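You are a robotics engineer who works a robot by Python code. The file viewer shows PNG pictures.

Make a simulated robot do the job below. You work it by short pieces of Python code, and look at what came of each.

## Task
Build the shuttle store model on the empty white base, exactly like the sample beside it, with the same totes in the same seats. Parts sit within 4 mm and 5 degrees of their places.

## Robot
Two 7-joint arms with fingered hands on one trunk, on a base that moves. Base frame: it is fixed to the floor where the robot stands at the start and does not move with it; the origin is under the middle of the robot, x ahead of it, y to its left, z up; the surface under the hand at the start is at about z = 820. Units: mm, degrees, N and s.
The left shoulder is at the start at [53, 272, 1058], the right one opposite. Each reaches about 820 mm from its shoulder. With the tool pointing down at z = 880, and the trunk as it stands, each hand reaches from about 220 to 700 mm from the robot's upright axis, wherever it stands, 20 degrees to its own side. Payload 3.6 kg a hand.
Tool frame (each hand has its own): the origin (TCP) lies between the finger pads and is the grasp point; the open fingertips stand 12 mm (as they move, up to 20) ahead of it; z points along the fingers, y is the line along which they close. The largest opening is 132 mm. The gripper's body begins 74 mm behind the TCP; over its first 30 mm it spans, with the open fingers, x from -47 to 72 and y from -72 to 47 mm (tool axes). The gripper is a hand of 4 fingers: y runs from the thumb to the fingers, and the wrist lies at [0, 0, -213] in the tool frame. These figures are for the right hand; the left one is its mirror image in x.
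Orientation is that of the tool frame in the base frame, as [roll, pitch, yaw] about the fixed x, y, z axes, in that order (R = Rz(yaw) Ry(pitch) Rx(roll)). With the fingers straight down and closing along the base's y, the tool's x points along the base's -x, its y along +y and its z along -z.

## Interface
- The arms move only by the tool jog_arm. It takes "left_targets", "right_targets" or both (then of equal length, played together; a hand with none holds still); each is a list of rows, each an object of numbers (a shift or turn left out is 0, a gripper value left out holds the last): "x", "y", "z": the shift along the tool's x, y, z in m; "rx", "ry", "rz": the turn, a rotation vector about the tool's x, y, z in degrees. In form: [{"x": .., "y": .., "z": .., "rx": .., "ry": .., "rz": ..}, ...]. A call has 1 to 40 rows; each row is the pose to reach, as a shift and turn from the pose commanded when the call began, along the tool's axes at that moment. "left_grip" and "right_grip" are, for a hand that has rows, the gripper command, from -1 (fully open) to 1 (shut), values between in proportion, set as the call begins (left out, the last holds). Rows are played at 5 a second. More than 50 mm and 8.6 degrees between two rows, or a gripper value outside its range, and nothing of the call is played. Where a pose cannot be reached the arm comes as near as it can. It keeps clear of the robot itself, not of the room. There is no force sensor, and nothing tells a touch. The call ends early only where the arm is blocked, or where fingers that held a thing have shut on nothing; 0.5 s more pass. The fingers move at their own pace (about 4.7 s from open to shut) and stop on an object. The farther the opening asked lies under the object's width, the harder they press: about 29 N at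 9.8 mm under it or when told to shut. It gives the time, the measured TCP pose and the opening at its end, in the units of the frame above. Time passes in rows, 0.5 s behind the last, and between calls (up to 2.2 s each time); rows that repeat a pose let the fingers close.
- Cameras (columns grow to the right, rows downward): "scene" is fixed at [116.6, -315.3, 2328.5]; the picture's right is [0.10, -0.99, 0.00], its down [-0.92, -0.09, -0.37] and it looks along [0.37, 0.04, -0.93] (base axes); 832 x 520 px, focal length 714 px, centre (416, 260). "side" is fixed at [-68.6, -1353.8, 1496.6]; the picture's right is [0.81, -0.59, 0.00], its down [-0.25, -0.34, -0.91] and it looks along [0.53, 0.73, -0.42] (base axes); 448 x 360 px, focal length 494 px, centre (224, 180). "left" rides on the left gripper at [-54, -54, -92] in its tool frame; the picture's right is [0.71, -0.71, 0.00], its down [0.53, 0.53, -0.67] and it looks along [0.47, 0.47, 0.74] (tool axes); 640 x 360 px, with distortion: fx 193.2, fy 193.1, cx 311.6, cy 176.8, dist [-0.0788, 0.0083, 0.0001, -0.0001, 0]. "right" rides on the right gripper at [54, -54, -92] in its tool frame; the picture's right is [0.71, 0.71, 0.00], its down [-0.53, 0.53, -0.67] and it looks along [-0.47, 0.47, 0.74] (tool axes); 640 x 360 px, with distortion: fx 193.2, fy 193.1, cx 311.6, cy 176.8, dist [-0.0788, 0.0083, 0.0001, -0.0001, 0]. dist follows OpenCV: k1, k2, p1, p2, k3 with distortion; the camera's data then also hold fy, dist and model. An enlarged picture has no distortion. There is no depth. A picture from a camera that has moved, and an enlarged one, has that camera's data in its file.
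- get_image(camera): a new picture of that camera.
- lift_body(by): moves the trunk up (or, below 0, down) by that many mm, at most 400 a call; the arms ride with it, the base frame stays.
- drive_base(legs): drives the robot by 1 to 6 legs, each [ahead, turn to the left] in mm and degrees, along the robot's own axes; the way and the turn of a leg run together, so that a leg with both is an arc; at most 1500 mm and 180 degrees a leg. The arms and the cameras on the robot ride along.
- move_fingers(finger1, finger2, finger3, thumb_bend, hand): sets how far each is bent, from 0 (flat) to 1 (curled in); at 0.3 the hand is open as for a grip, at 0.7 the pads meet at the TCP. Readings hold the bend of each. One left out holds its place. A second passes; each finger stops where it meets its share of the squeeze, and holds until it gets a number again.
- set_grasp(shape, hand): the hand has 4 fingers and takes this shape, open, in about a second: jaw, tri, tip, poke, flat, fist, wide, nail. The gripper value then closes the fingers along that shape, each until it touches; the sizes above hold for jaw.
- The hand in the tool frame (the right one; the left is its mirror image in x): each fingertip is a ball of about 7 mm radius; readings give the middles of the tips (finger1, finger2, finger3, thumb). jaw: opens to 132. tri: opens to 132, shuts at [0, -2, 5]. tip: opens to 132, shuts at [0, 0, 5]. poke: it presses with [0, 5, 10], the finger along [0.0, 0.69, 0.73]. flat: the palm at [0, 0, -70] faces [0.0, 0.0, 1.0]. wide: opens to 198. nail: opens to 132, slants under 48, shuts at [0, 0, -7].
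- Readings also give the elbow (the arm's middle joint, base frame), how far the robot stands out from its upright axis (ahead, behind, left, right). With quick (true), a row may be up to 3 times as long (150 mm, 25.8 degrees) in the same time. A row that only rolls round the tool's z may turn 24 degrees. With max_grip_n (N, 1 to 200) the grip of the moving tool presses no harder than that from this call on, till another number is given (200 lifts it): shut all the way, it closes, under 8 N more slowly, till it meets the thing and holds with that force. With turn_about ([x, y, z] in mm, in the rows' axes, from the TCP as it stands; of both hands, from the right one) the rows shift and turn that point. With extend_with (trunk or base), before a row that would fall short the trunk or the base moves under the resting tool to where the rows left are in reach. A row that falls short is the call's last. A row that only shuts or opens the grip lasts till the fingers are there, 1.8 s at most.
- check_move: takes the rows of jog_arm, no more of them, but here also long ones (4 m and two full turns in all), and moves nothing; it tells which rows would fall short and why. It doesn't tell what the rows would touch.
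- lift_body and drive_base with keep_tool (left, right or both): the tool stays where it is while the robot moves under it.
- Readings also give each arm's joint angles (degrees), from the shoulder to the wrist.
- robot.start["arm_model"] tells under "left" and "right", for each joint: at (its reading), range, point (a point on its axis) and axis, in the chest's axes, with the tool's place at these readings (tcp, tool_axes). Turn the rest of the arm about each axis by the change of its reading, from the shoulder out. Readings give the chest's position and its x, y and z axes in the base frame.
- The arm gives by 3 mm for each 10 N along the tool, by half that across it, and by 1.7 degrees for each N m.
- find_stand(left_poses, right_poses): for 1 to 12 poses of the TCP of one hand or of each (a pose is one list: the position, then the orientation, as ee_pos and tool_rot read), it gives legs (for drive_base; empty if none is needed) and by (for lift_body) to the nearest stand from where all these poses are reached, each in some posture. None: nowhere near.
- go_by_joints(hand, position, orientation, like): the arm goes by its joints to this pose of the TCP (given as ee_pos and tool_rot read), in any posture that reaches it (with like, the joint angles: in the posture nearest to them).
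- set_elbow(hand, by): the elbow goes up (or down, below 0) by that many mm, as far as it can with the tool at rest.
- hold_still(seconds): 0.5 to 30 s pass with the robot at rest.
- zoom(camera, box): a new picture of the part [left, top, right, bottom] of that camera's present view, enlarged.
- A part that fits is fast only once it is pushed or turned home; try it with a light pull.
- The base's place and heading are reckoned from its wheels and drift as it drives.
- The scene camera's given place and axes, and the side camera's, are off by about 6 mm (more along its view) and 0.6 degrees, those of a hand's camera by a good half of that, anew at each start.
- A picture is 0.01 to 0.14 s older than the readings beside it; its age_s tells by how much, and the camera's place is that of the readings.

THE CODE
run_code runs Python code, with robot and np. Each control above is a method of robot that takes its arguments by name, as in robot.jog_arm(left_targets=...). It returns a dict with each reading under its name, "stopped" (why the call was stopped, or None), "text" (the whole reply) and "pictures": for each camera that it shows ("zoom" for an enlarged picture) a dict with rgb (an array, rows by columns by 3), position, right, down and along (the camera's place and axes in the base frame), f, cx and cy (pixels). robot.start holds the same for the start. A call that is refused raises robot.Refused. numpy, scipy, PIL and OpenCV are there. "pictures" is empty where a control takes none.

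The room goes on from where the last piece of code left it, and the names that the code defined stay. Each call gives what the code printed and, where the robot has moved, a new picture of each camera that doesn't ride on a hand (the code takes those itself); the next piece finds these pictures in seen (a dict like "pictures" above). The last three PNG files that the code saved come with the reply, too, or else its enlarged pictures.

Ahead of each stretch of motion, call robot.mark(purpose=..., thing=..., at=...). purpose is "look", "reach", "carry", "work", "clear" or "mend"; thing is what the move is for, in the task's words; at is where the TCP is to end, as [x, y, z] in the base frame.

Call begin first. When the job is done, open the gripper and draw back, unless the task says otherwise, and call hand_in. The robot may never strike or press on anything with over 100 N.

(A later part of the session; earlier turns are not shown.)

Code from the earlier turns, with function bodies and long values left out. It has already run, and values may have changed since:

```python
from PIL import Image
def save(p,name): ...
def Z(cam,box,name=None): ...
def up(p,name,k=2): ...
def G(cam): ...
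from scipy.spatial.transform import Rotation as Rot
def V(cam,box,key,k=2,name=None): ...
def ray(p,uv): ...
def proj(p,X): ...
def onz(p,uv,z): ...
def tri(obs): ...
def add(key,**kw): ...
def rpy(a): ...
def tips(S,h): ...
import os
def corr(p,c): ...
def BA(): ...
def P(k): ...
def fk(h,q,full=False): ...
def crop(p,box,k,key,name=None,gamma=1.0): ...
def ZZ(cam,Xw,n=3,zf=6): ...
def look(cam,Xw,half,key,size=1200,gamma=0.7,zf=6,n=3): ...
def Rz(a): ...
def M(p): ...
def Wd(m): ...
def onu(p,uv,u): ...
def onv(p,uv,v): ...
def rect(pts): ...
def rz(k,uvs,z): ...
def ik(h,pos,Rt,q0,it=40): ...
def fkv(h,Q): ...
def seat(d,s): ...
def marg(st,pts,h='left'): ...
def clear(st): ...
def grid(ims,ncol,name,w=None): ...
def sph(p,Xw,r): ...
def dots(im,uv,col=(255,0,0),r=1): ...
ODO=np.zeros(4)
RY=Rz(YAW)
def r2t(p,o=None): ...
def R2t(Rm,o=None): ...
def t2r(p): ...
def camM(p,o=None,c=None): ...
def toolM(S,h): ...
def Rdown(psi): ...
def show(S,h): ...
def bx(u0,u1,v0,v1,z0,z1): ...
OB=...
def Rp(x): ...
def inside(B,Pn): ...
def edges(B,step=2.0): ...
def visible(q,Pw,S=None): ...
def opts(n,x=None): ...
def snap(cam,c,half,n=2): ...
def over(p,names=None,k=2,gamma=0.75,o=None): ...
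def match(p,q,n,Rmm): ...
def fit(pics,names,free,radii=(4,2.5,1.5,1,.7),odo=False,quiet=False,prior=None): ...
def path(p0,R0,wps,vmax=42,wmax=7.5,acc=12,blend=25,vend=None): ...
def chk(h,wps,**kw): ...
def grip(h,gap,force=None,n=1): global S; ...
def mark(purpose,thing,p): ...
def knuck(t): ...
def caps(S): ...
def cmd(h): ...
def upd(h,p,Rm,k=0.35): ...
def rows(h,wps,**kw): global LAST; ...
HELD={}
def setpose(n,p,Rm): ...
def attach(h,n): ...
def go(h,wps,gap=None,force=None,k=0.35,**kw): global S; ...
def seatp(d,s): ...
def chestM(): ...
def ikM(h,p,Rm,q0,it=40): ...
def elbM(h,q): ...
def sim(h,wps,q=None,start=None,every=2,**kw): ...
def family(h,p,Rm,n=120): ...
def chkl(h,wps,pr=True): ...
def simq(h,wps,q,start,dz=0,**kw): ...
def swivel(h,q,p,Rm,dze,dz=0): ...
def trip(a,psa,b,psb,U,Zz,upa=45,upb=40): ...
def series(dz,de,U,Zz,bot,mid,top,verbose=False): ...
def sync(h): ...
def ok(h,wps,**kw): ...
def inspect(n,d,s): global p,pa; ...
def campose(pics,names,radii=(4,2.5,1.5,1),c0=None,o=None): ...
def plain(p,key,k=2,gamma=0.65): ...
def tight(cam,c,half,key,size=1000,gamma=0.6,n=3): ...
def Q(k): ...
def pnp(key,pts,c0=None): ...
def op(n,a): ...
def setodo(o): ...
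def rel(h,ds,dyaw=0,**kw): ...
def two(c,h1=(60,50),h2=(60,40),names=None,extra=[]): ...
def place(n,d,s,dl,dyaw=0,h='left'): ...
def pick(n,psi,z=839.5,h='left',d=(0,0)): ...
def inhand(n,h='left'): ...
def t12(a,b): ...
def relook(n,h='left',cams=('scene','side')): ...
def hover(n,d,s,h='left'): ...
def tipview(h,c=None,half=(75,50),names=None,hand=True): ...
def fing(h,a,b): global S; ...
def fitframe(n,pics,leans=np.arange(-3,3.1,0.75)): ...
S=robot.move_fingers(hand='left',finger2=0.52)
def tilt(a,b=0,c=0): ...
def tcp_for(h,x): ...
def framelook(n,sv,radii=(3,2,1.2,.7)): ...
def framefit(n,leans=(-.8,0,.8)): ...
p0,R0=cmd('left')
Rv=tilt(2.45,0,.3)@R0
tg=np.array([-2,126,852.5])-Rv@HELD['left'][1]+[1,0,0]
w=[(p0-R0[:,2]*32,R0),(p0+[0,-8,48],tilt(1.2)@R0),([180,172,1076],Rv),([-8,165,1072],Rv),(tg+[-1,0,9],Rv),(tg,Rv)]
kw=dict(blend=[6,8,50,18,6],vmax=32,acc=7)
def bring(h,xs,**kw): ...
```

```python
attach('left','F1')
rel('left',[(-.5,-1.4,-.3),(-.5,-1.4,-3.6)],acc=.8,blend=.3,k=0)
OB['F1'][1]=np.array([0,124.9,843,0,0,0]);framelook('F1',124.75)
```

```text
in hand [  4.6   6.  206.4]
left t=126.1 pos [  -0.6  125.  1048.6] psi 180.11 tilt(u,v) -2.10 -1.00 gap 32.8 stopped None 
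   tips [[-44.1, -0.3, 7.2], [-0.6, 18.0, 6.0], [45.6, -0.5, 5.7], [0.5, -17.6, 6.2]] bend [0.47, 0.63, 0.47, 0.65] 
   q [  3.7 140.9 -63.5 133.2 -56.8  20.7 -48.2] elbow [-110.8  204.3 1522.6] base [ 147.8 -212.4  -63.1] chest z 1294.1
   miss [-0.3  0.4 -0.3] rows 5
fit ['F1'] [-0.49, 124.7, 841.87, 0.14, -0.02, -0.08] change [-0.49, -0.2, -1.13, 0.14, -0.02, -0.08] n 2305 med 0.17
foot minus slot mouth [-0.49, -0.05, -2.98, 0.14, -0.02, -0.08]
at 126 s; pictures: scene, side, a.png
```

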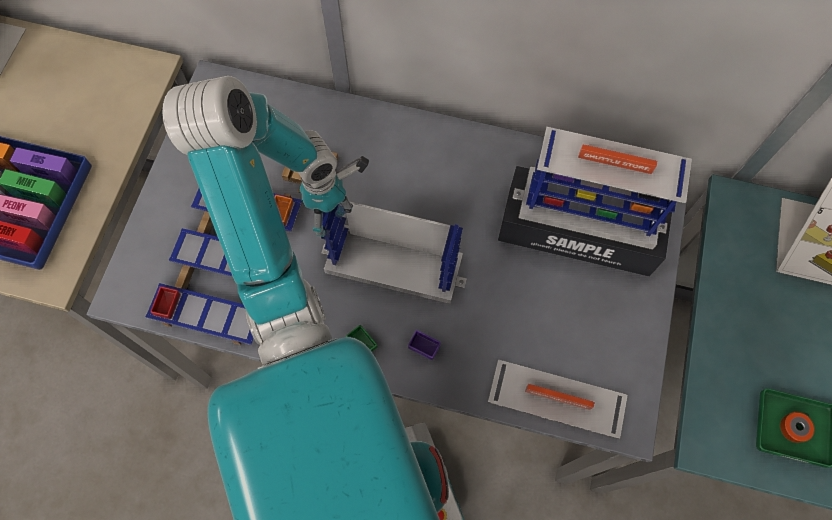

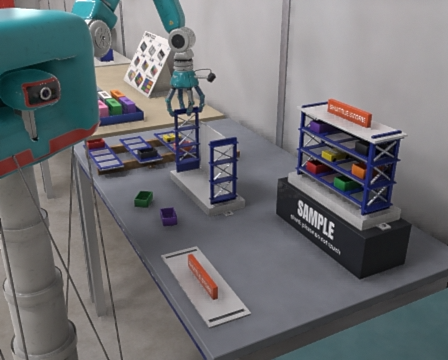

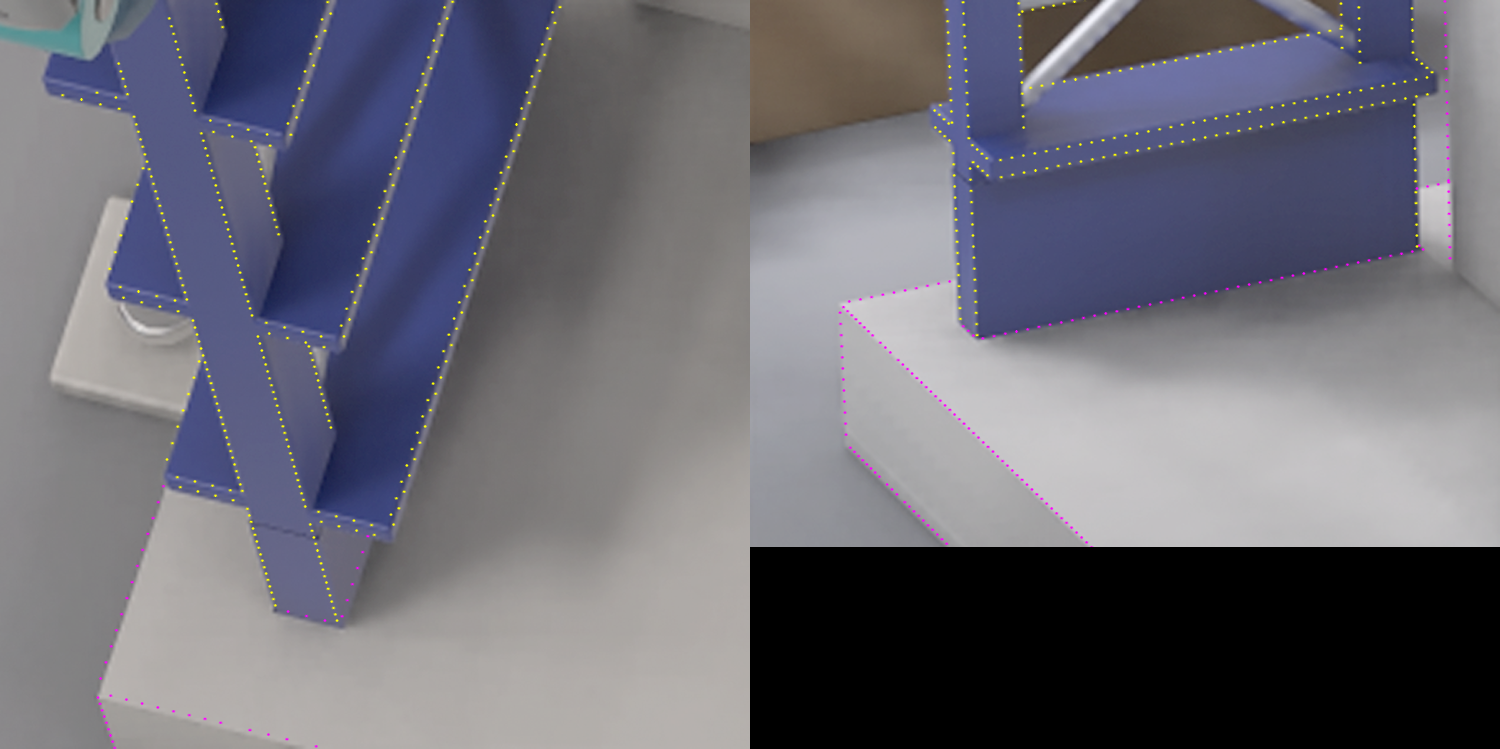

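```python
attach('left','F1')
mark('work','left end frame',cmd('left')[0]-[0,0,22])
rel('left',[(.3,.3,-22.5)],acc=2,vmax=5,k=0)
OB['F1'][1]=np.array([-.2,124.75,822.5,0,0,0]);framefit('F1');framefit('F2',(0,))
tipview('left',hand=False)
```

```text
in hand [  3.5   7.3 206.6]
left t=128.0 pos [  -1.1  124.7 1026.7] psi 180.01 tilt(u,v) -2.10 -1.00 gap 34.0 stopped None 
   tips [[-45.9, -0.5, 4.8], [-0.6, 19.4, 4.8], [45.1, -0.4, 4.7], [-0.5, -18.4, 4.4]] bend [0.46, 0.63, 0.47, 0.63] 
   q [ -3.  137.8 -59.9 132.2 -61.6  16.7 -43.4] elbow [ -92.6  196.9 1509. ] base [ 147.8 -212.4  -63.1] chest z 1294.1
   miss [-1.  -0.2  0.3] rows 7
F1 [(750, [-0.21, 124.53, 822.66, -0.1, -0.03, -0.26]), (749, [-0.29, 124.36, 822.7, -0.25, 0.04, -0.2])]
F2 [(1026, [-0.14, -124.9, 822.19, 0.16, -0.02, -0.16])]
at 128 s; pictures: scene, side, a.png
```

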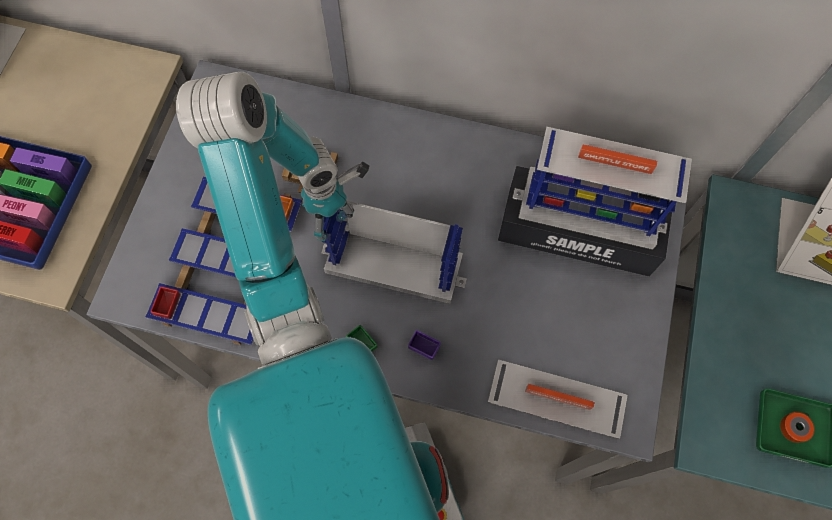

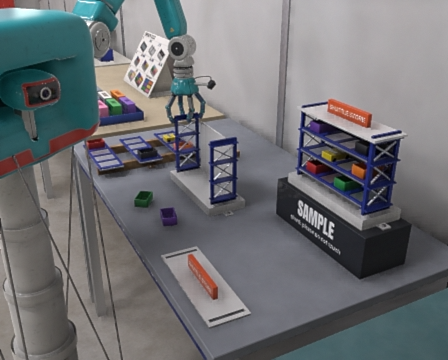

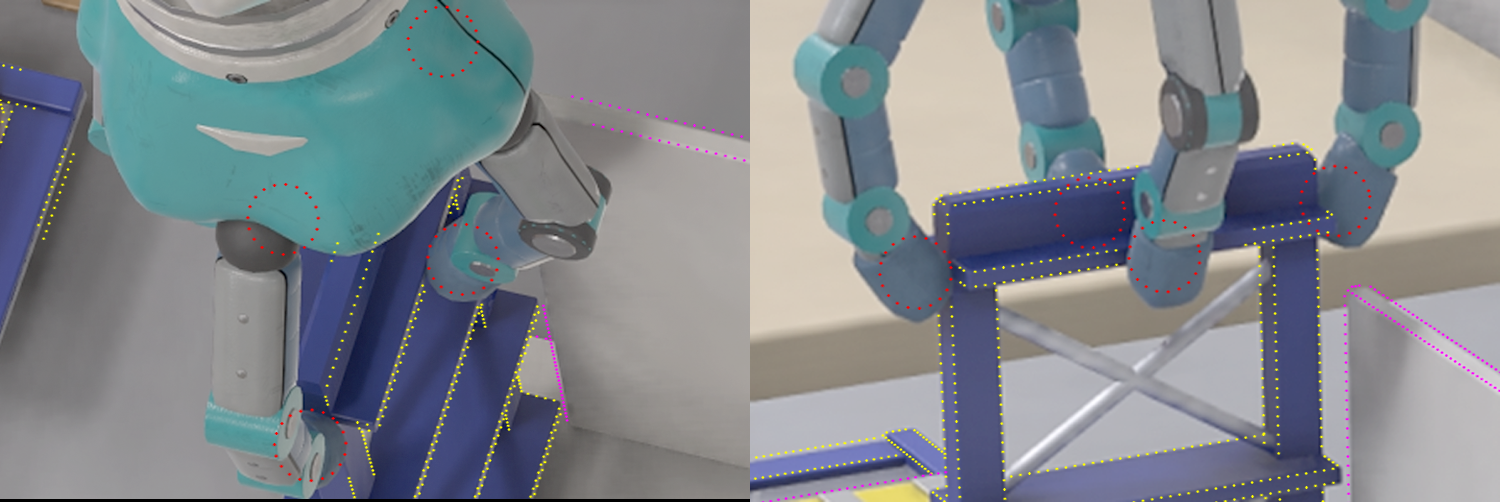

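```python
mark('clear','left end frame',cmd('left')[0]+[0,0,50])
fing('left',0.425,0.52);HELD.pop('left');framefit('F1',(0,))
upd('left',*cmd('left'),k=.5)
for n in('green','purple'): fit([snap('scene',OB[n][1][:3],70),snap('side',OB[n][1][:3],70)],n,(0,1,5),radii=(1.5,1,.7))
p0,R0=cmd('left');x=OB['purple'][1]
for ps in(167.4,257.4):
    w=[(p0+[0,0,50],R0),([-70,-10,1060],(180+ps)/2),([x[0],x[1],930],ps),([x[0],x[1],840],ps)]
    chk('left',w,blend=[18,60,50]);q=sim('left',w,every=2,blend=[18,60,50])
print(r2t([*S['robot x, y, heading'][:2],0]))
Image.new('RGB',(8,8)).save('a.png')
```

```text
left t=129.1 pos [  -1.1  125.2 1026.3] psi 180.11 tilt(u,v) -2.10 -1.00 gap 50.2 stopped None 
   tips [[-53.7, -0.3, 5.0], [-0.5, 36.5, 4.6], [54.3, 0.2, 5.1], [-0.8, -37.6, 4.6]] bend [0.42, 0.52, 0.42, 0.52] 
   q [ -3.3 137.7 -59.6 132.1 -61.9  16.6 -43.1] elbow [ -90.3  194.5 1507.6] base [ 147.8 -212.4  -63.1] chest z 1294.1
F1 [(812, [-0.27, 124.5, 822.59, 0.34, -0.05, -0.32])]
fit ['green'] [-189.49, 18.87, 819.3, 0.0, 0.0, 53.99] change [0.59, 0.67, 0.0, 0.0, 0.0, -0.03] n 255 med 0.16
fit ['purple'] [-163.2, -113.44, 819.3, 0.0, 0.0, 77.5] change [-0.15, -0.2, 0.0, 0.0, 0.0, 0.11] n 300 med 0.11
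15 rows: left hand would fall short: row 10, 11, 12, 13, 14, 15 (row 10: joint 1, 2 at its end (1 is at the shoulder); short by 26.0 mm and 1.0 degrees; another posture of the arm reaches the last pose; with extend_with the robot looks for a place from which the rows are in reach)
left fingertips at the last pose, as now bent (base frame): [[556.0, -333.0, 834.0], [519.0, -280.0, 834.0], [455.0, -293.0, 834.0], [492.0, -348.0, 834.0]]
1 [  -1.  125. 1033.] True [ -2. 139. -60. 133. -61.  17. -44.] [ -97.  197. 1512.]
3 [  -4.  118. 1073.] True [  8. 145. -64. 135. -53.  25. -50.] [-132.  205. 1535.]
5 [ -40.   48. 1067.] True [ -8. 147. -39. 142. -63.  21. -26.] [-111.  151. 1543.]
7 [ -79.  -17. 1043.] True [-28. 147.  -9. 143. -84.  22.   9.] [ -77.   99. 1522.]
9 [-120.  -65.  991.] True [ -59.  147.   24.  140. -109.   32.   39.] [ -30.   51. 1453.]
10 [-140.  -88.  962.] False [ -66.  147.   31.  139. -112.   34.   41.] [ -22.   46. 1435.]
11 [-156. -105.  931.] False [ -66.  147.   30.  138. -113.   31.   40.] [ -21.   46. 1435.]
12 [-163. -113.  895.] False [ -66.  147.   27.  138. -116.   27.   41.] [ -21.   47. 1434.]
13 [-163. -113.  865.] False [ -66.  147.   24.  137. -120.   25.   42.] [ -20.   49. 1433.]
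14 [-163. -113.  847.] False [ -66.  147.   23.  137. -121.   23.   43.] [ -20.   49. 1433.]
15 [-163. -113.  840.] False [ -66.  147.   22.  137. -122.   23.   43.] [ -20.   49. 1433.]
18 rows: left hand would fall short: row 12, 13, 14, 15, 16, 17, 18 (row 12: joint 1, 2 at its end (1 is at the shoulder); short by 4.0 mm and 1.0 degrees; another posture of the arm reaches the last pose; with extend_with the robot looks for a place from which the rows are in reach)
left fingertips at the last pose, as now bent (base frame): [[526.0, -263.0, 834.0], [472.0, -300.0, 834.0], [486.0, -364.0, 834.0], [540.0, -327.0, 834.0]]
1 [  -1.  125. 1033.] True [ -2. 138. -60. 133. -61.  17. -44.] [ -96.  197. 1512.]
3 [  -2.  122. 1072.] True [  9. 144. -65. 134. -53.  25. -51.] [-131.  207. 1534.]
5 [ -26.   77. 1070.] True [ -3. 147. -49. 140. -57.  21. -22.] [-120.  167. 1544.]
7 [ -51.   27. 1064.] True [-13. 147. -31. 143. -69.  21.  16.] [-104.  139. 1540.]
9 [ -79.  -18. 1045.] True [-28. 147.  -9. 143. -84.  23.  57.] [ -77.   99. 1522.]
11 [-113.  -57. 1000.] True [ -54.  147.   18.  141. -106.   29.  102.] [ -37.   57. 1469.]
12 [-130.  -76.  977.] False [ -66.  147.   30.  139. -111.   35.  115.] [ -22.   46. 1435.]
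13 [-147.  -95.  952.] False [ -66.  147.   31.  139. -112.   33.  123.] [ -22.   46. 1435.]
14 [-158. -108.  924.] False [ -66.  147.   29.  138. -114.   30.  130.] [ -21.   46. 1435.]
15 [-163. -113.  890.] False [ -66.  147.   27.  138. -117.   27.  131.] [ -21.   48. 1434.]
16 [-163. -113.  863.] False [ -66.  147.   24.  137. -120.   25.  132.] [ -20.   49. 1433.]
17 [-163. -113.  846.] False [ -66.  147.   22.  137. -121.   23.  133.] [ -20.   49. 1433.]
18 [-163. -113.  840.] False [ -66.  147.   22.  137. -122.   23.  133.] [ -20.   49. 1433.]
[-531.8  -69.1    0.6]
at 129 s; pictures: scene, side, a.png
```

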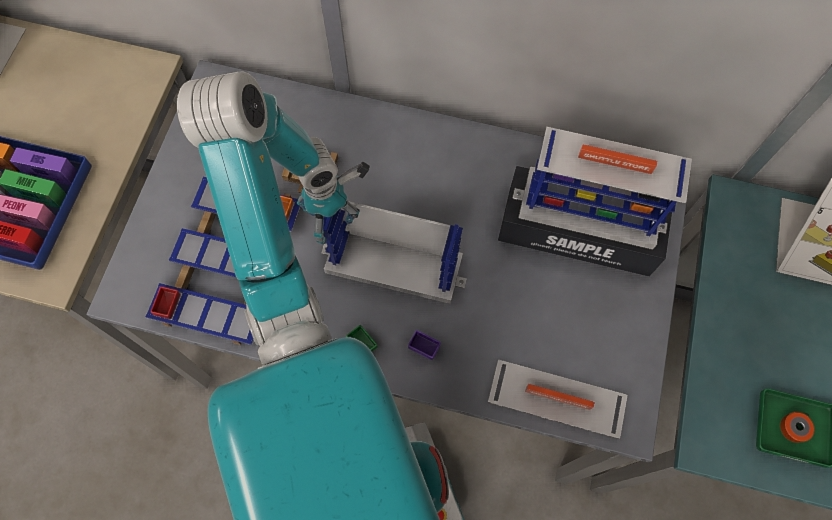

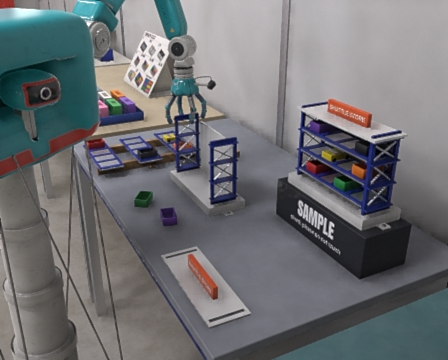

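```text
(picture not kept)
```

```python
HYP=None
def chestM():
    c,Rc=r2t(S['chest position']),R2t(np.array(S['chest axes']).T)
    if HYP is not None:
        ax=r2t([*S['robot x, y, heading'][:2],0]);D=Rz(HYP[0]);c=ax+D@(c-ax)+[0,0,HYP[1]];Rc=D@Rc
    return c,Rc
def rest(turn,dz,psd):
    global HYP;HYP=(turn,dz)
    G_=OB['green'][1][:3]+[0,0,20];P_=OB['purple'][1][:3]+[0,0,20];up=np.array([0,0,45.])
    cur=G_+[0,0,70];ps=144+90*(psd>200)
    q,o=ikM('left',cur,Rdown(ps),[10,45,-20,120,-135,90,-20],80);print('turn',turn,'dz',dz,'start',q.round(),o)
    seq=[('green',[(G_,ps)]),('seat',[(G_+[0,0,70],ps),(seatp(1,3)+[0,0,60],ps+36),(seatp(1,3)+[0,0,20],ps+36)]),
     ('purple',[(seatp(1,3)+[0,0,60],ps+36),(P_+[0,0,60],ps+23),(P_,ps+23)]),('seat',[(P_+[0,0,70],ps+23),([-140,200,920],ps+30),(seatp(2,1)+[0,0,65],ps+36),(seatp(2,1)+[0,0,20],ps+36)])]
    last=seatp(2,1)+[0,0,65]
    for d,z in((1,861),(3,916),(2,971)):
        c=OB['D%d'%d][1][:3]+[0,0,9]
        seq+=[('deck%d'%d,[(last,psd),([-150,250,930],psd),(c+[0,0,60],psd),(c,psd)]),('rack',[(c+[0,0,70],psd),([-130,330,930],psd),([-120,0,max(900,z+12)],psd),([-100,0,z+12],psd),([-25,0,z+12],psd)]),('push',[([-25,0,z+60],psd),([-125,0,z+60],psd),([-125,0,z+10],psd),([-92,0,z+10],psd)])]
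        last=np.array([-140,0,z+30])
    for n,w in seq:
        q,nf,mg,mx=simq('left',w,q,(cur,Rdown(ps)),blend=30);cur,ps2=w[-1];cur=np.array(cur,float);ps=ps2
        print('  ',n,q.round(),elbM('left',q).round(),'fail',nf,'min margin',int(mg.min()),'joint',mg.argmin()+1,'step',round(mx))
    HYP=None
rest(20,0,135);rest(38,-60,135)
```

```text
turn 20 dz 0 start [   6.   49.  -39.  137. -138.  103.  -32.] True
   green [   3.   46.  -44.  126. -146.   92.  -36.] [-207.  307. 1067.] fail 0 min margin 7 joint 4 step 3
   seat [ -61.   40.   21.  128. -131.   73.  -63.] [-470.  434. 1189.] fail 4 min margin 0 joint 4 step 16
   purple [  14.   20.  -38.  106. -155.  103.  -23.] [-224.  167. 1011.] fail 0 min margin 0 joint 6 step 4
   seat [ -46.   55.   27.   93. -112.   72.  -82.] [-357.  451. 1185.] fail 0 min margin 0 joint 6 step 4
   deck1 [ -61.   40.   21.  122. -129.   68. -113.] [-470.  437. 1194.] fail 0 min margin 0 joint 1 step 7
   rack [  13.   38.  -20.  104. -139.  100.  -73.] [-175.  246. 1057.] fail 0 min margin 0 joint 1 step 4
   push [   7.   36.  -23.  116. -143.  103.  -65.] [-206.  263. 1043.] fail 0 min margin 3 joint 6 step 3
   deck3 [ -14.   62.    6.   76. -114.   76. -121.] [-226.  400. 1153.] fail 0 min margin 6 joint 4 step 5
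   rack [  17.   44.  -20.  110. -131.  105.  -66.] [-148.  256. 1083.] fail 0 min margin 4 joint 6 step 5
   push [  12.   44.  -25.  123. -132.  106.  -56.] [-165.  273. 1077.] fail 0 min margin 0 joint 6 step 4
   deck2 [ -44.   62.   13.  104. -115.   66. -107.] [-325.  454. 1202.] fail 0 min margin 4 joint 6 step 5
   rack [  24.   53.  -24.  115. -119.  105.  -58.] [-112.  269. 1133.] fail 0 min margin 5 joint 6 step 6
   push [  20.   53.  -27.  128. -120.  108.  -47.] [-126.  278. 1121.] fail 0 min margin 0 joint 6 step 4
turn 38 dz -60 start [  31.   36.  -45.  128. -127.  113.  -36.] True
   green [  26.   36.  -52.  121. -136.  102.  -42.] [-237.  301. 1011.] fail 0 min margin 3 joint 6 step 3
   seat [ -36.   72.    6.  131. -118.   77.  -46.] [-439.  503. 1164.] fail 0 min margin 2 joint 4 step 7
   purple [  40.   16.  -56.   97. -137.  102.  -17.] [-205.  171. 1015.] fail 0 min margin 2 joint 6 step 7
   seat [ -13.   75.    0.   93. -106.   78.  -74.] [-363.  490. 1152.] fail 0 min margin 1 joint 6 step 4
   deck1 [ -40.   76.    6.  126. -117.   69.  -95.] [-440.  507. 1185.] fail 0 min margin 11 joint 4 step 8
   rack [  44.   34.  -46.   90. -125.   97.  -69.] [-166.  252. 1069.] fail 0 min margin 9 joint 6 step 8
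   push [  39.   36.  -48.  105. -127.  100.  -59.] [-186.  272. 1050.] fail 0 min margin 7 joint 6 step 4
   deck3 [  27.   64.  -29.   69. -110.   82. -119.] [-231.  412. 1123.] fail 0 min margin 9 joint 6 step 6
   rack [  49.   37.  -44.   95. -119.  102.  -66.] [-151.  257. 1095.] fail 0 min margin 7 joint 6 step 5
   push [  44.   38.  -45.  110. -120.  105.  -55.] [-167.  273. 1076.] fail 0 min margin 2 joint 6 step 4
   deck2 [  -2.   79.  -19.  103. -106.   72. -102.] [-328.  484. 1166.] fail 0 min margin 5 joint 6 step 4
   rack [  54.   40.  -43.   98. -113.  106.  -63.] [-136.  258. 1125.] fail 0 min margin 3 joint 6 step 5
   push [  50.   41.  -44.  113. -111.  109.  -51.] [-147.  271. 1110.] fail 0 min margin 0 joint 6 step 4
at 129 s; pictures: none, as the robot has not moved
```

```python
p0,R0=cmd('left')
go('left',[(p0+[0,0,48],180)],acc=9)
framefit('F1',(0,))
x=OB['green'][1]
mark('reach','green tote',[x[0],x[1],839.5])
S=robot.drive_base(legs=[[0,38]]);show(S,'left');sync('left')
print(r2t([*S['robot x, y, heading'][:2],0]))
c=toolM(S,'left')[0]
p1=snap('left',[-200,360,850],170)
a=snap('scene',c,110); im=over(a,[],1);p,Rm=toolM(S,'left')
for t in np.array(S['left_fingertips']): dots(im,sph(camM(a),p+Rm@t,7.))
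p2=snap('right',[-100,-250,850],280)
grid([over(p1,k=1.3),im,over(p2,k=1.3)],2,'a.png')
```

```text
left t=130.5 pos [   0.2  125.4 1075.3] psi 180.11 tilt(u,v) 0.20 -0.10 gap 49.7 stopped None 
   tips [[-52.8, -0.8, 4.9], [-0.5, 36.5, 4.6], [53.2, 0.3, 4.5], [-0.8, -37.6, 4.6]] bend [0.42, 0.52, 0.42, 0.52] 
   q [  7.6 144.7 -63.  133.3 -53.1  27.6 -50.4] elbow [-131.1  200.9 1533.6] base [ 147.8 -212.4  -63.1] chest z 1294.1
   miss [0.8 0.4 0.9] rows 5
F1 [(891, [-0.25, 124.49, 822.4, 0.29, -0.03, -0.3])]
left t=133.3 pos [-233.3  385.2 1073.8] psi 217.51 tilt(u,v) 0.14 -0.02 gap 49.5 stopped None 
   tips [[-52.8, -0.8, 4.9], [-0.5, 36.5, 4.6], [53.2, 0.3, 4.5], [-0.8, -37.6, 4.6]] bend [0.42, 0.52, 0.42, 0.52] 
   q [  7.6 144.6 -63.1 133.2 -53.2  27.5 -50.5] elbow [-379.6  369.7 1535.7] base [ 141.7 -238.6  -25.7] chest z 1294.3
[-533.7  -95.9    0.6]
at 133 s; pictures: scene, side, a.png
```

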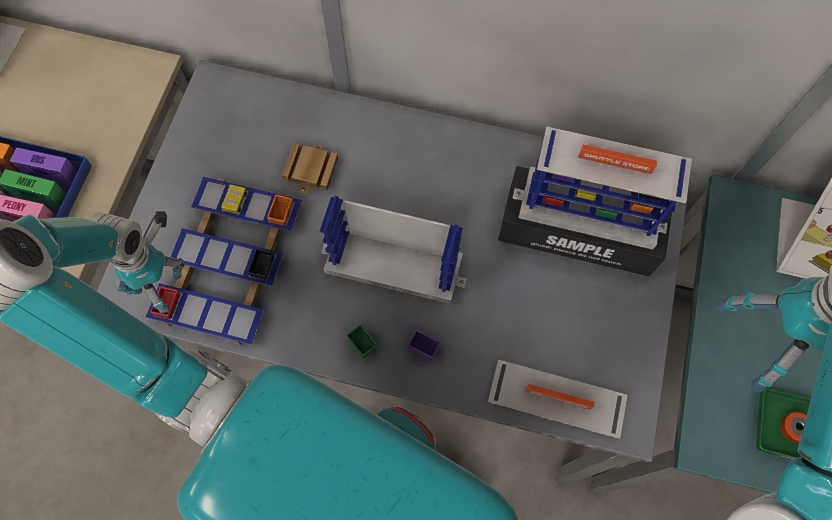

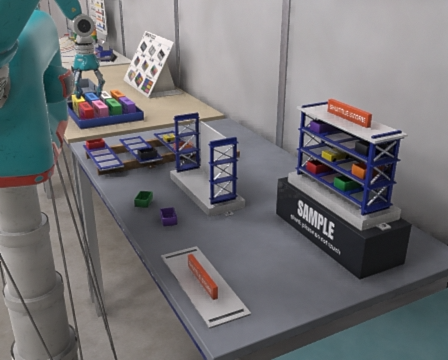

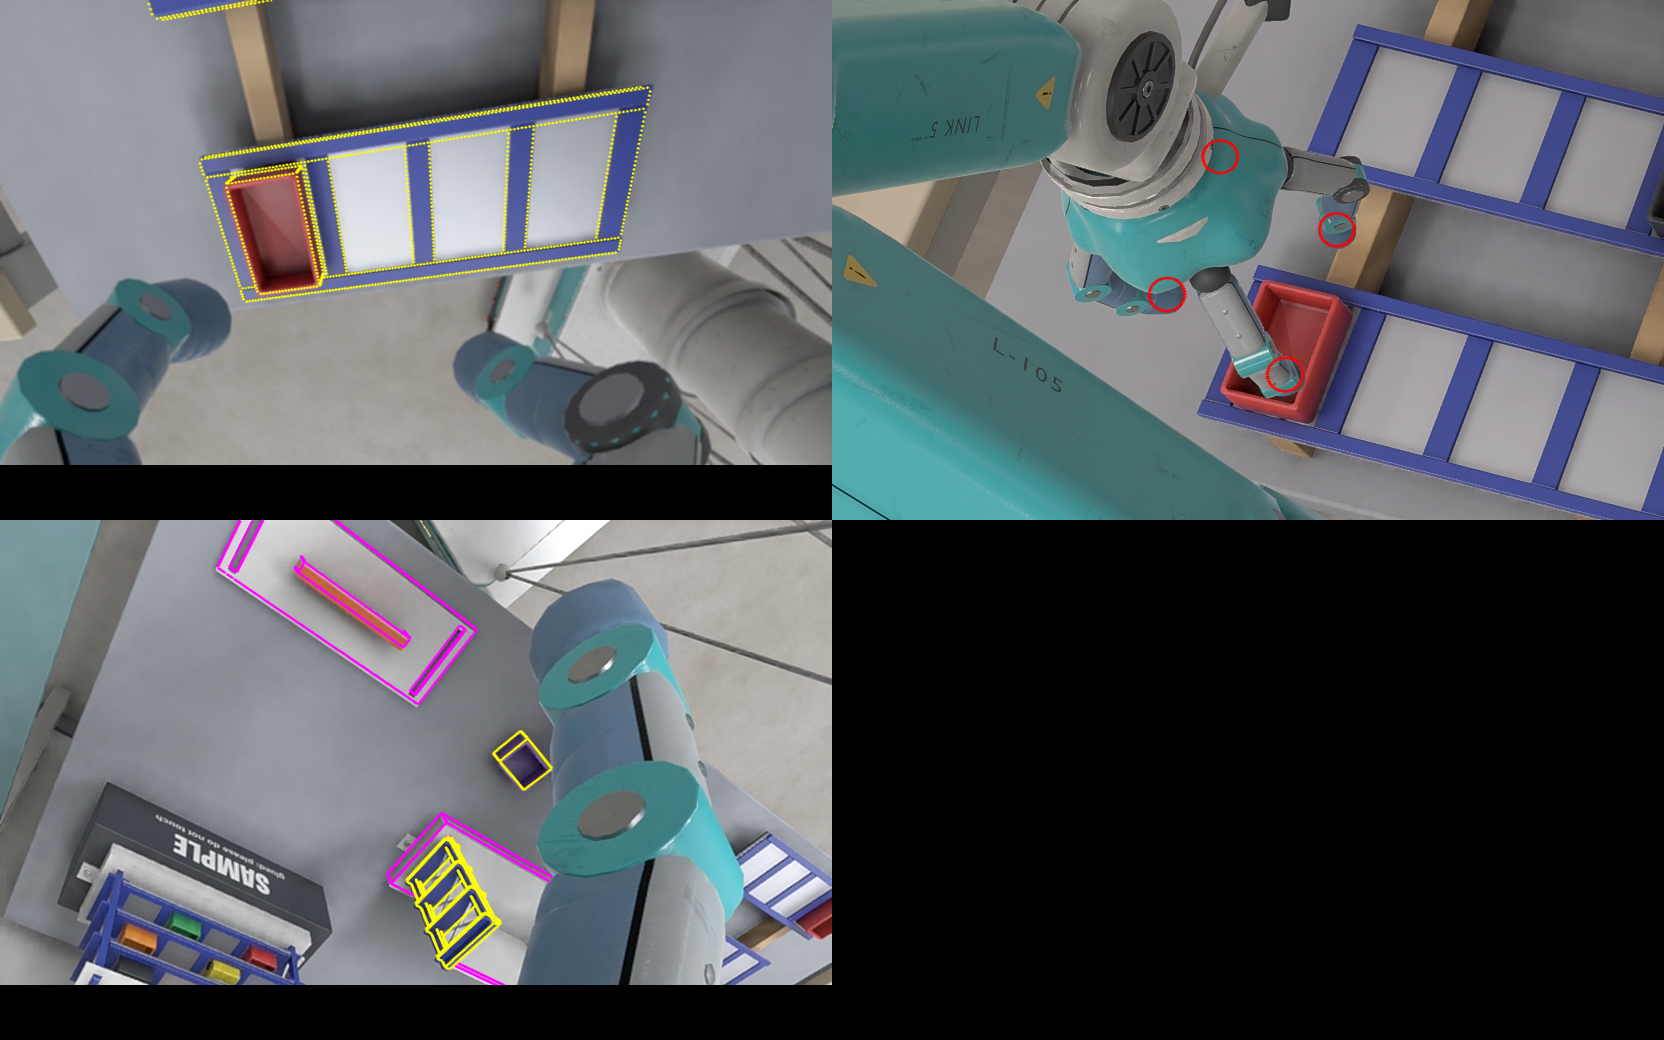

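```python
o=fit([p1,p2],['D1','red','roof','purple','base'],(0,1,3),odo=True,radii=(5,3,2,1.2,.8));setodo(o)
fit([p1],['D1','red'],(0,1,2),odo=True,radii=(3,2,1.2,.8))
rest(0,0,135)
qa=np.array(S['left_joint angles']);x=OB['green'][1]
for zt in(930,):
  pt=np.array([x[0],x[1],zt]);qb,o=ikM('left',pt,Rdown(234),[22,42,-45,125,-135,95,50],80);print(qb.round(),o,elbM('left',qb))
  c,Rc=chestM()
  for t in np.linspace(0,1,11):
    q=qa+(qb-qa)*t;p,Rm=fk('left',q);print(round(t,1),(c+Rc@p).round(),(Rc@Rm)[:,2].round(2).tolist(),elbM('left',q).round())
```

```text
fit odo ['D1', 'red', 'roof', 'purple', 'base'] [-5.43, 8.57, 0.6, 0.29] change [-2.43, 0.17, 0.0, -0.09] n 2355 med 0.52
fit odo ['D1', 'red'] [-5.16, 8.51, -0.11, 0.29] change [0.28, -0.06, -0.71, 0.0] n 1022 med 0.51
turn 0 dz 0 start [  24.   40.  -48.  124. -134.  103.  -44.] True
   green [  20.   38.  -52.  114. -141.   93.  -48.] [-269.  297. 1062.] fail 0 min margin 12 joint 6 step 3
   seat [ -31.   78.  -10.  121. -120.   61.  -47.] [-415.  481. 1238.] fail 0 min margin 10 joint 4 step 5
   purple [  33.   17.  -55.   92. -143.   95.  -24.] [-236.  167. 1052.] fail 0 min margin 9 joint 6 step 6
   seat [  -8.   73.  -11.   82. -105.   69.  -81.] [-353.  457. 1196.] fail 0 min margin 8 joint 6 step 4
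   deck1 [ -33.   79.  -11.  115. -118.   56.  -97.] [-418.  482. 1242.] fail 0 min margin 19 joint 4 step 7
   rack [  38.   33.  -45.   84. -130.   90.  -76.] [-192.  236. 1103.] fail 0 min margin 15 joint 6 step 8
   push [  32.   36.  -47.   99. -133.   94.  -67.] [-218.  261. 1085.] fail 0 min margin 13 joint 6 step 4
   deck3 [  28.   58.  -32.   54. -111.   74. -128.] [-226.  365. 1161.] fail 0 min margin 16 joint 6 step 6
   rack [  42.   37.  -43.   91. -125.   96.  -72.] [-178.  245. 1125.] fail 0 min margin 13 joint 6 step 6
   push [  36.   39.  -45.  106. -127.  100.  -62.] [-200.  267. 1107.] fail 0 min margin 8 joint 6 step 4
   deck2 [  -1.   73.  -25.   92. -109.   66. -109.] [-330.  449. 1195.] fail 0 min margin 10 joint 6 step 4
   rack [  46.   40.  -42.   96. -119.  102.  -69.] [-163.  251. 1152.] fail 0 min margin 8 joint 6 step 4
   push [  41.   41.  -43.  111. -120.  105.  -58.] [-181.  269. 1134.] fail 0 min margin 3 joint 6 step 4
[  27.   42.  -48.  126. -131.  105.   49.] True [-235.8  299.5 1088.9]
0.0 [-236.  387. 1076.] [0.0, 0.0, -1.0] [-386.  368. 1536.]
0.1 [-250.  356. 1040.] [-0.13, -0.08, -0.99] [-371.  405. 1497.]
0.2 [-260.  326. 1009.] [-0.24, -0.12, -0.96] [-355.  432. 1452.]
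0.3 [-265.  297.  983.] [-0.31, -0.12, -0.94] [-338.  450. 1402.]
0.4 [-264.  268.  960.] [-0.36, -0.09, -0.93] [-319.  458. 1351.]
0.5 [-257.  236.  939.] [-0.36, -0.05, -0.93] [-301.  455. 1299.]
0.6 [-245.  200.  924.] [-0.33, -0.02, -0.94] [-283.  442. 1248.]
0.7 [-230.  159.  913.] [-0.27, 0.01, -0.96] [-267.  419. 1200.]
0.8 [-215.  114.  911.] [-0.19, 0.02, -0.98] [-253.  387. 1157.]
0.9 [-200.   67.  916.] [-0.09, 0.02, -1.0] [-242.  346. 1119.]
1.0 [-190.   19.  930.] [-0.0, -0.0, -1.0] [-236.  299. 1089.]
at 133 s; pictures: none, as the robot has not moved
```

```python
def gobj(h,p,Rm,like):
    global S
    Rr=RY@Rz(-ODO[3])@Rm
    S=robot.go_by_joints(hand=h,position=[float(a) for a in t2r(p)],orientation=[float(a) for a in Rot.from_matrix(Rr).as_euler('xyz',degrees=True)],like=[float(a) for a in like]);show(S,h)
    upd(h,np.array(p,float),Rm,k=.5)
gobj('left',[x[0],x[1],915],Rdown(234),qb)
o=relook('green')
```

```text
left t=137.3 pos [-189.5   18.1  914.6] psi 234.12 tilt(u,v) -0.04 0.28 gap 49.5 stopped None 
   tips [[-52.8, -0.8, 4.9], [-0.5, 36.5, 4.6], [53.2, 0.3, 4.5], [-0.8, -37.6, 4.6]] bend [0.42, 0.52, 0.42, 0.52] 
   q [  28.8   44.2  -52.4  125.3 -129.7   99.6   51.1] elbow [-226.1  302.8 1098.4] base [ 141.6 -238.8  -25.7] chest z 1294.3
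fit ['green'] [-189.06, 19.71, 819.3, 0.0, 0.0, 53.74] change [0.43, 0.84, 0.0, 0.0, 0.0, -0.25] n 220 med 0.16
fit odo ['green'] [-2.85, 10.74, 1.48, 0.29] change [2.58, 2.17, 0.88, 0.0] n 148 med 0.13
at 137 s; pictures: scene, side, a.png
```

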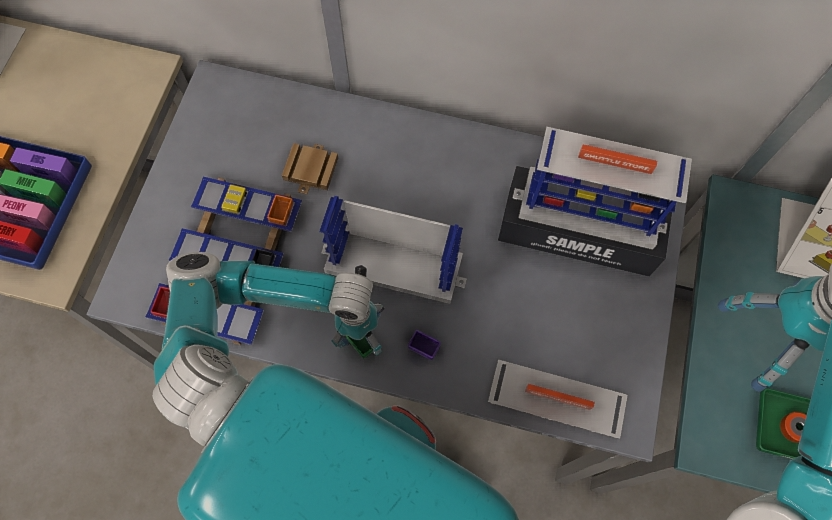

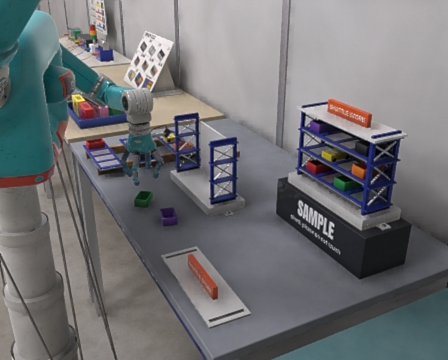

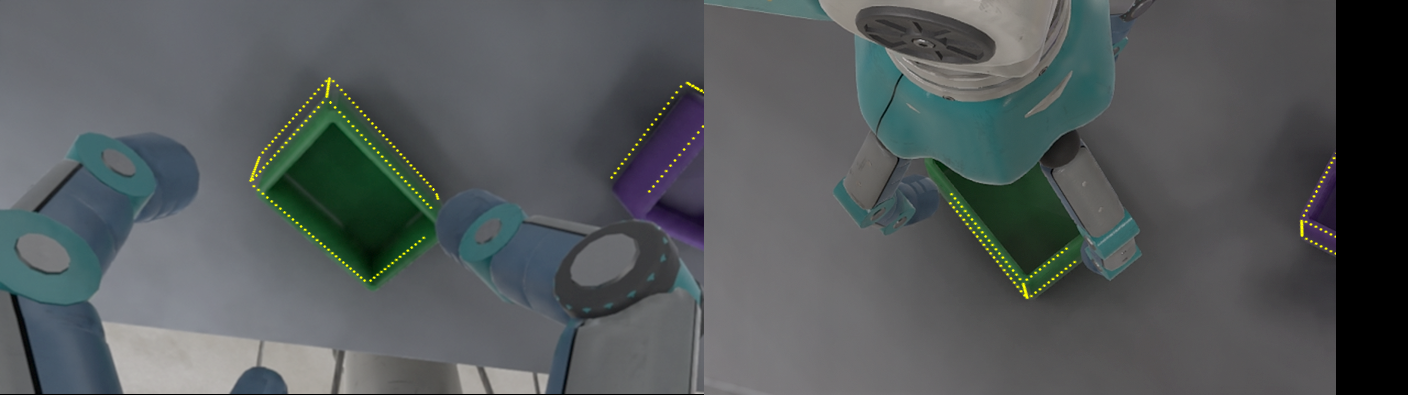

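```python
setodo([-3.6,9.9,0.3,0.45]);OB['green'][1][:2]=[-189.5,18.9]
x=OB['green'][1]
go('left',[([x[0],x[1],839.5],234)],gap=74,vmax=28,acc=9,k=.5)
grip('left',0,force=12);inhand('green')
p0=cmd('left')[0]
off=Rdown(180)@HELD['left'][1]; tg=seatp(1,3)-off+[0,0,.3]
w=[(p0+[0,0,72],230),(tg+[0,-15,42],180),(tg+[0,0,11],180)]
kw=dict(blend=[40,26],vmax=44)
mark('carry','green tote',tg)
ok('left',w,**kw);go('left',w,k=.6,**kw)
hover('green',1,3)
```

```text
left t=138.7 pos [-188.9   19.1  839.8] psi 234.08 tilt(u,v) 0.16 -0.12 gap 73.8 stopped None 
   tips [[-44.0, -0.3, 5.2], [0.5, 43.8, 4.9], [43.5, 0.5, 5.5], [0.2, -42.6, 4.8]] bend [0.47, 0.48, 0.47, 0.48] 
   q [  24.7   41.4  -58.3  115.1 -138.4   89.6   46.9] elbow [-244.4  302.5 1080.7] base [ 141.6 -238.8  -25.7] chest z 1294.3
   miss [0.6 0.2 0.3] rows 6
left t=140.8 pos [-188.8   19.4  839.4] psi 234.28 tilt(u,v) 0.16 -0.12 gap 42.0 stopped None 
   tips [[-33.8, -0.5, 3.9], [-0.1, 24.6, 5.6], [34.0, -0.5, 5.4], [0.0, -23.5, 5.9]] bend [0.54, 0.59, 0.54, 0.6] 
   q [  24.7   41.4  -58.3  115.1 -138.4   89.5   46.9] elbow [-242.5  301.3 1079.3] base [ 141.6 -238.8  -25.7] chest z 1294.3
in hand [ 0.2  0.5 20.1]
left t=143.8 pos [-218.7  332.3  884.4] psi 180.18 tilt(u,v) -0.20 -0.10 gap 42.0 stopped None 
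   tips [[-33.8, -0.5, 3.9], [-0.1, 24.6, 5.6], [34.0, -0.5, 5.4], [0.0, -23.5, 5.9]] bend [0.54, 0.59, 0.54, 0.6] 
   q [   0.1  100.8  -55.2  124.2 -118.1   39.2  -31.5] elbow [-329.3  465.1 1329.1] base [ 141.6 -238.8  -25.7] chest z 1294.3
   miss [ 0.8  2.5 -0.8] rows 13
by reading: minus seat [ 0.8  2.4 10.5] yaw -0.4 seat [-219.6  330.4  853.8]
at 144 s; pictures: scene, side, a.png
```

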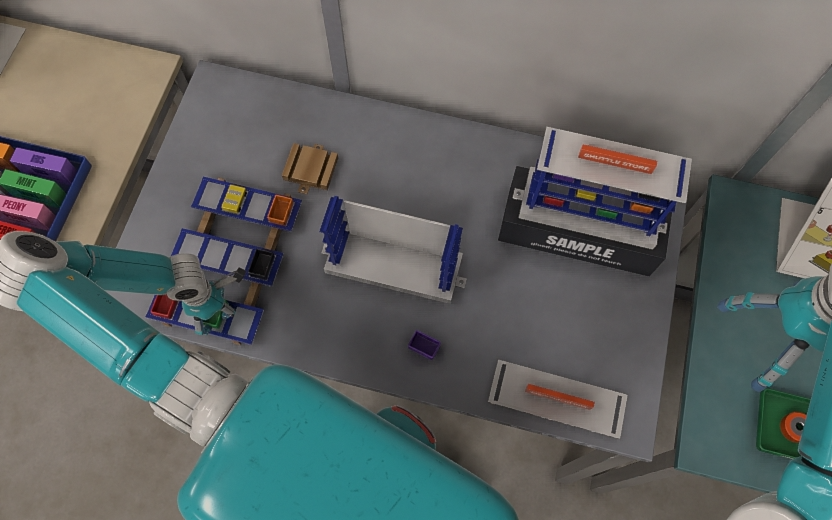

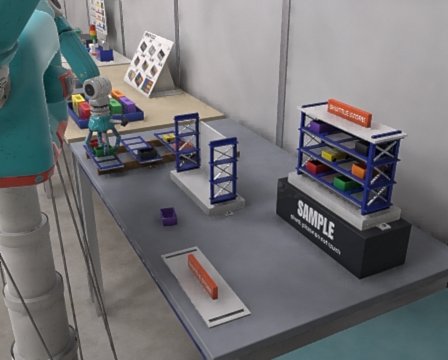

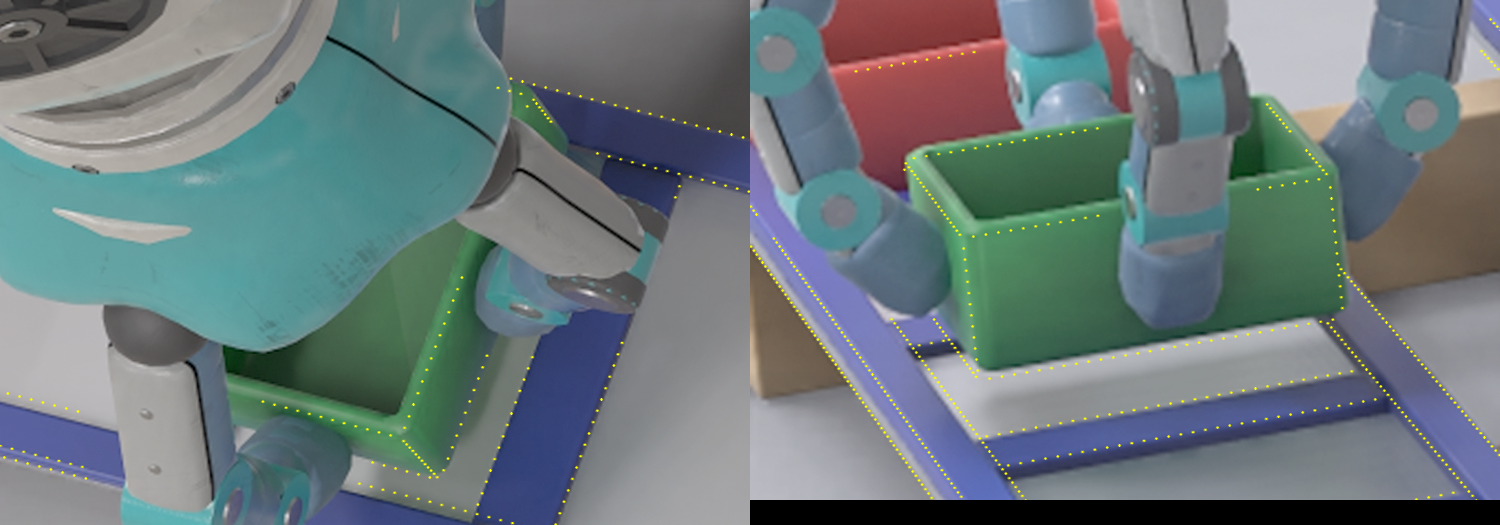

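```python
def lower(n,d,s,a,b,a2=None,b2=None,dyaw=0):
    c=t12(a,b)+[29.2,19.2,-24]
    if a2: c=(c+t12(a2,b2)+[29.2,19.2,0])/2
    e=c-seatp(d,s);print('minus seat',e);OB[n][1][:3]=c;attach('left',n)
    rel('left',[(-e[0],-e[1],-(e[2]-6)),(-e[0],-e[1],-(e[2]-.7))],dyaw=dyaw,acc=3,blend=2)
    two(seatp(d,s)+[0,0,10],h1=(60,40))
lower('green',1,3,(403,432),(968,229),(436,473),(980,373),dyaw=.3)
```

```text
(array([-247.3,  313.3,  890. ]), [0.1, 0.1])
(array([-247.5,  314.4,  865.4]), [0.1, 0.1])
minus seat [ 1.4  2.7 11.9]
in hand [-0.4  0.8 18.7]
left t=144.8 pos [-220.   327.5  874.5] psi 180.18 tilt(u,v) -0.10 -0.10 gap 42.2 stopped None 
   tips [[-33.8, -0.5, 3.9], [-0.1, 24.6, 5.6], [34.0, -0.5, 5.4], [0.0, -23.5, 5.9]] bend [0.54, 0.59, 0.54, 0.6] 
   q [   0.    98.6  -55.3  123.5 -120.1   40.2  -30.3] elbow [-331.2  466.5 1320.4] base [ 141.6 -238.8  -25.7] chest z 1293.1
   miss [ 0.3 -1.1  1. ] rows 4
at 145 s; pictures: scene, side, a.png
```

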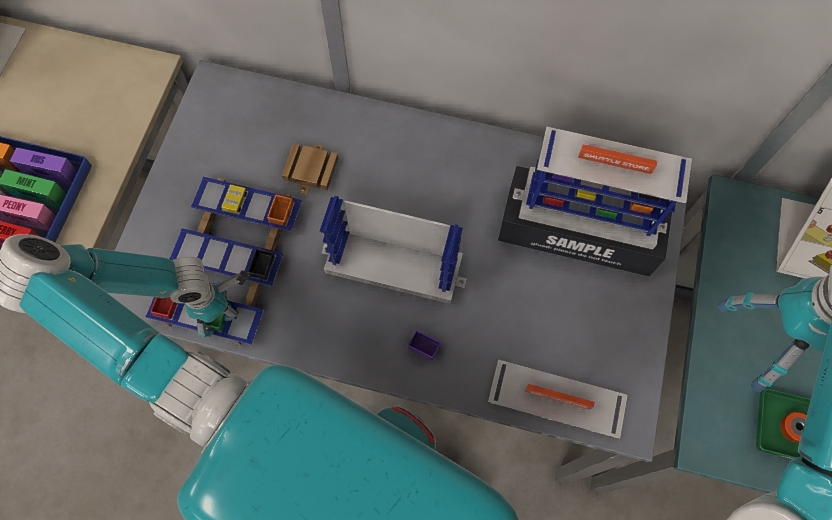

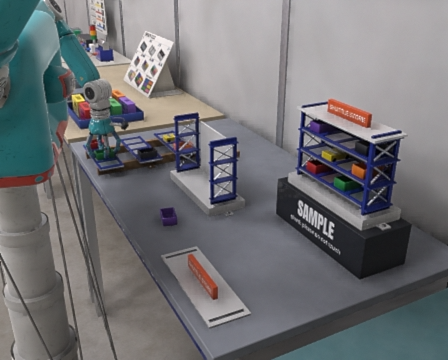

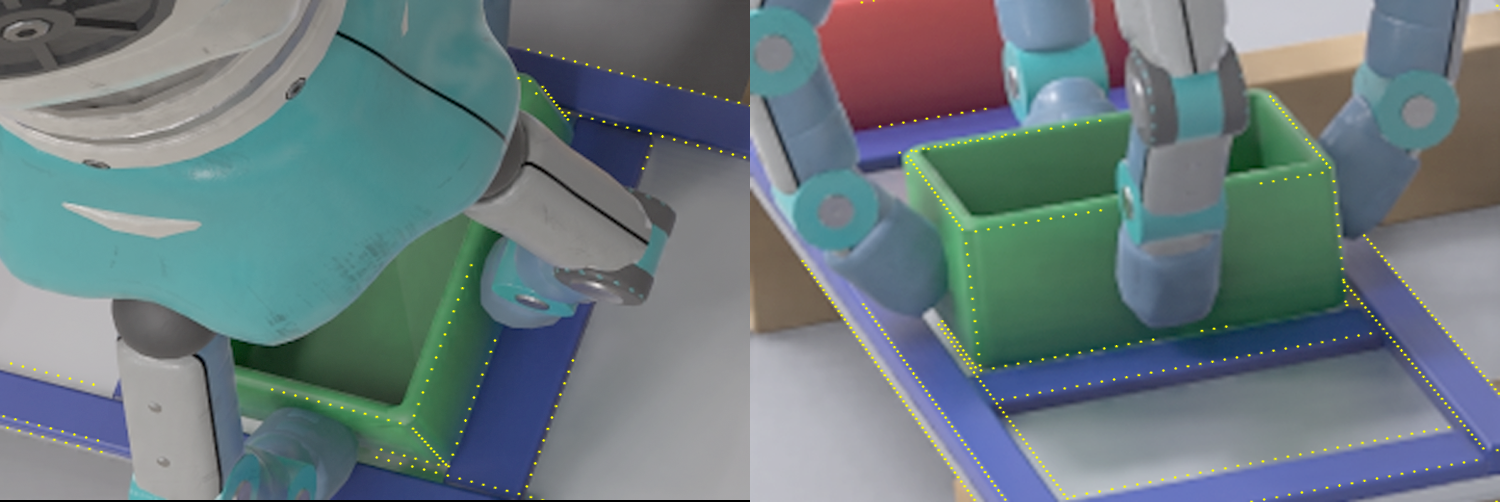

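```python
print(t12((410,421),(966,227))+[29.2,19.2,-24]-seatp(1,3))
rel('left',[(0,1.7,-.5)],acc=2,k=0)
two(seatp(1,3)+[0,0,10],h1=(60,40))
```

```text
(array([-248.5,  309.3,  880.9]), [0.1, 0.1])
[ 0.3 -1.9  3.1]
left t=145.4 pos [-219.9  327.7  874. ] psi 180.18 tilt(u,v) -0.30 -0.20 gap 42.3 stopped None 
   tips [[-33.8, -0.5, 3.9], [-0.1, 24.6, 5.6], [34.0, -0.5, 5.4], [0.0, -23.5, 5.9]] bend [0.54, 0.59, 0.54, 0.6] 
   q [  -0.1   98.6  -55.3  123.3 -120.    39.9  -30.5] elbow [-331.2  466.5 1320.4] base [ 141.6 -238.8  -25.7] chest z 1293.1
   miss [ 0.4 -2.2  0.6] rows 2
at 145 s; pictures: scene, side, a.png
```

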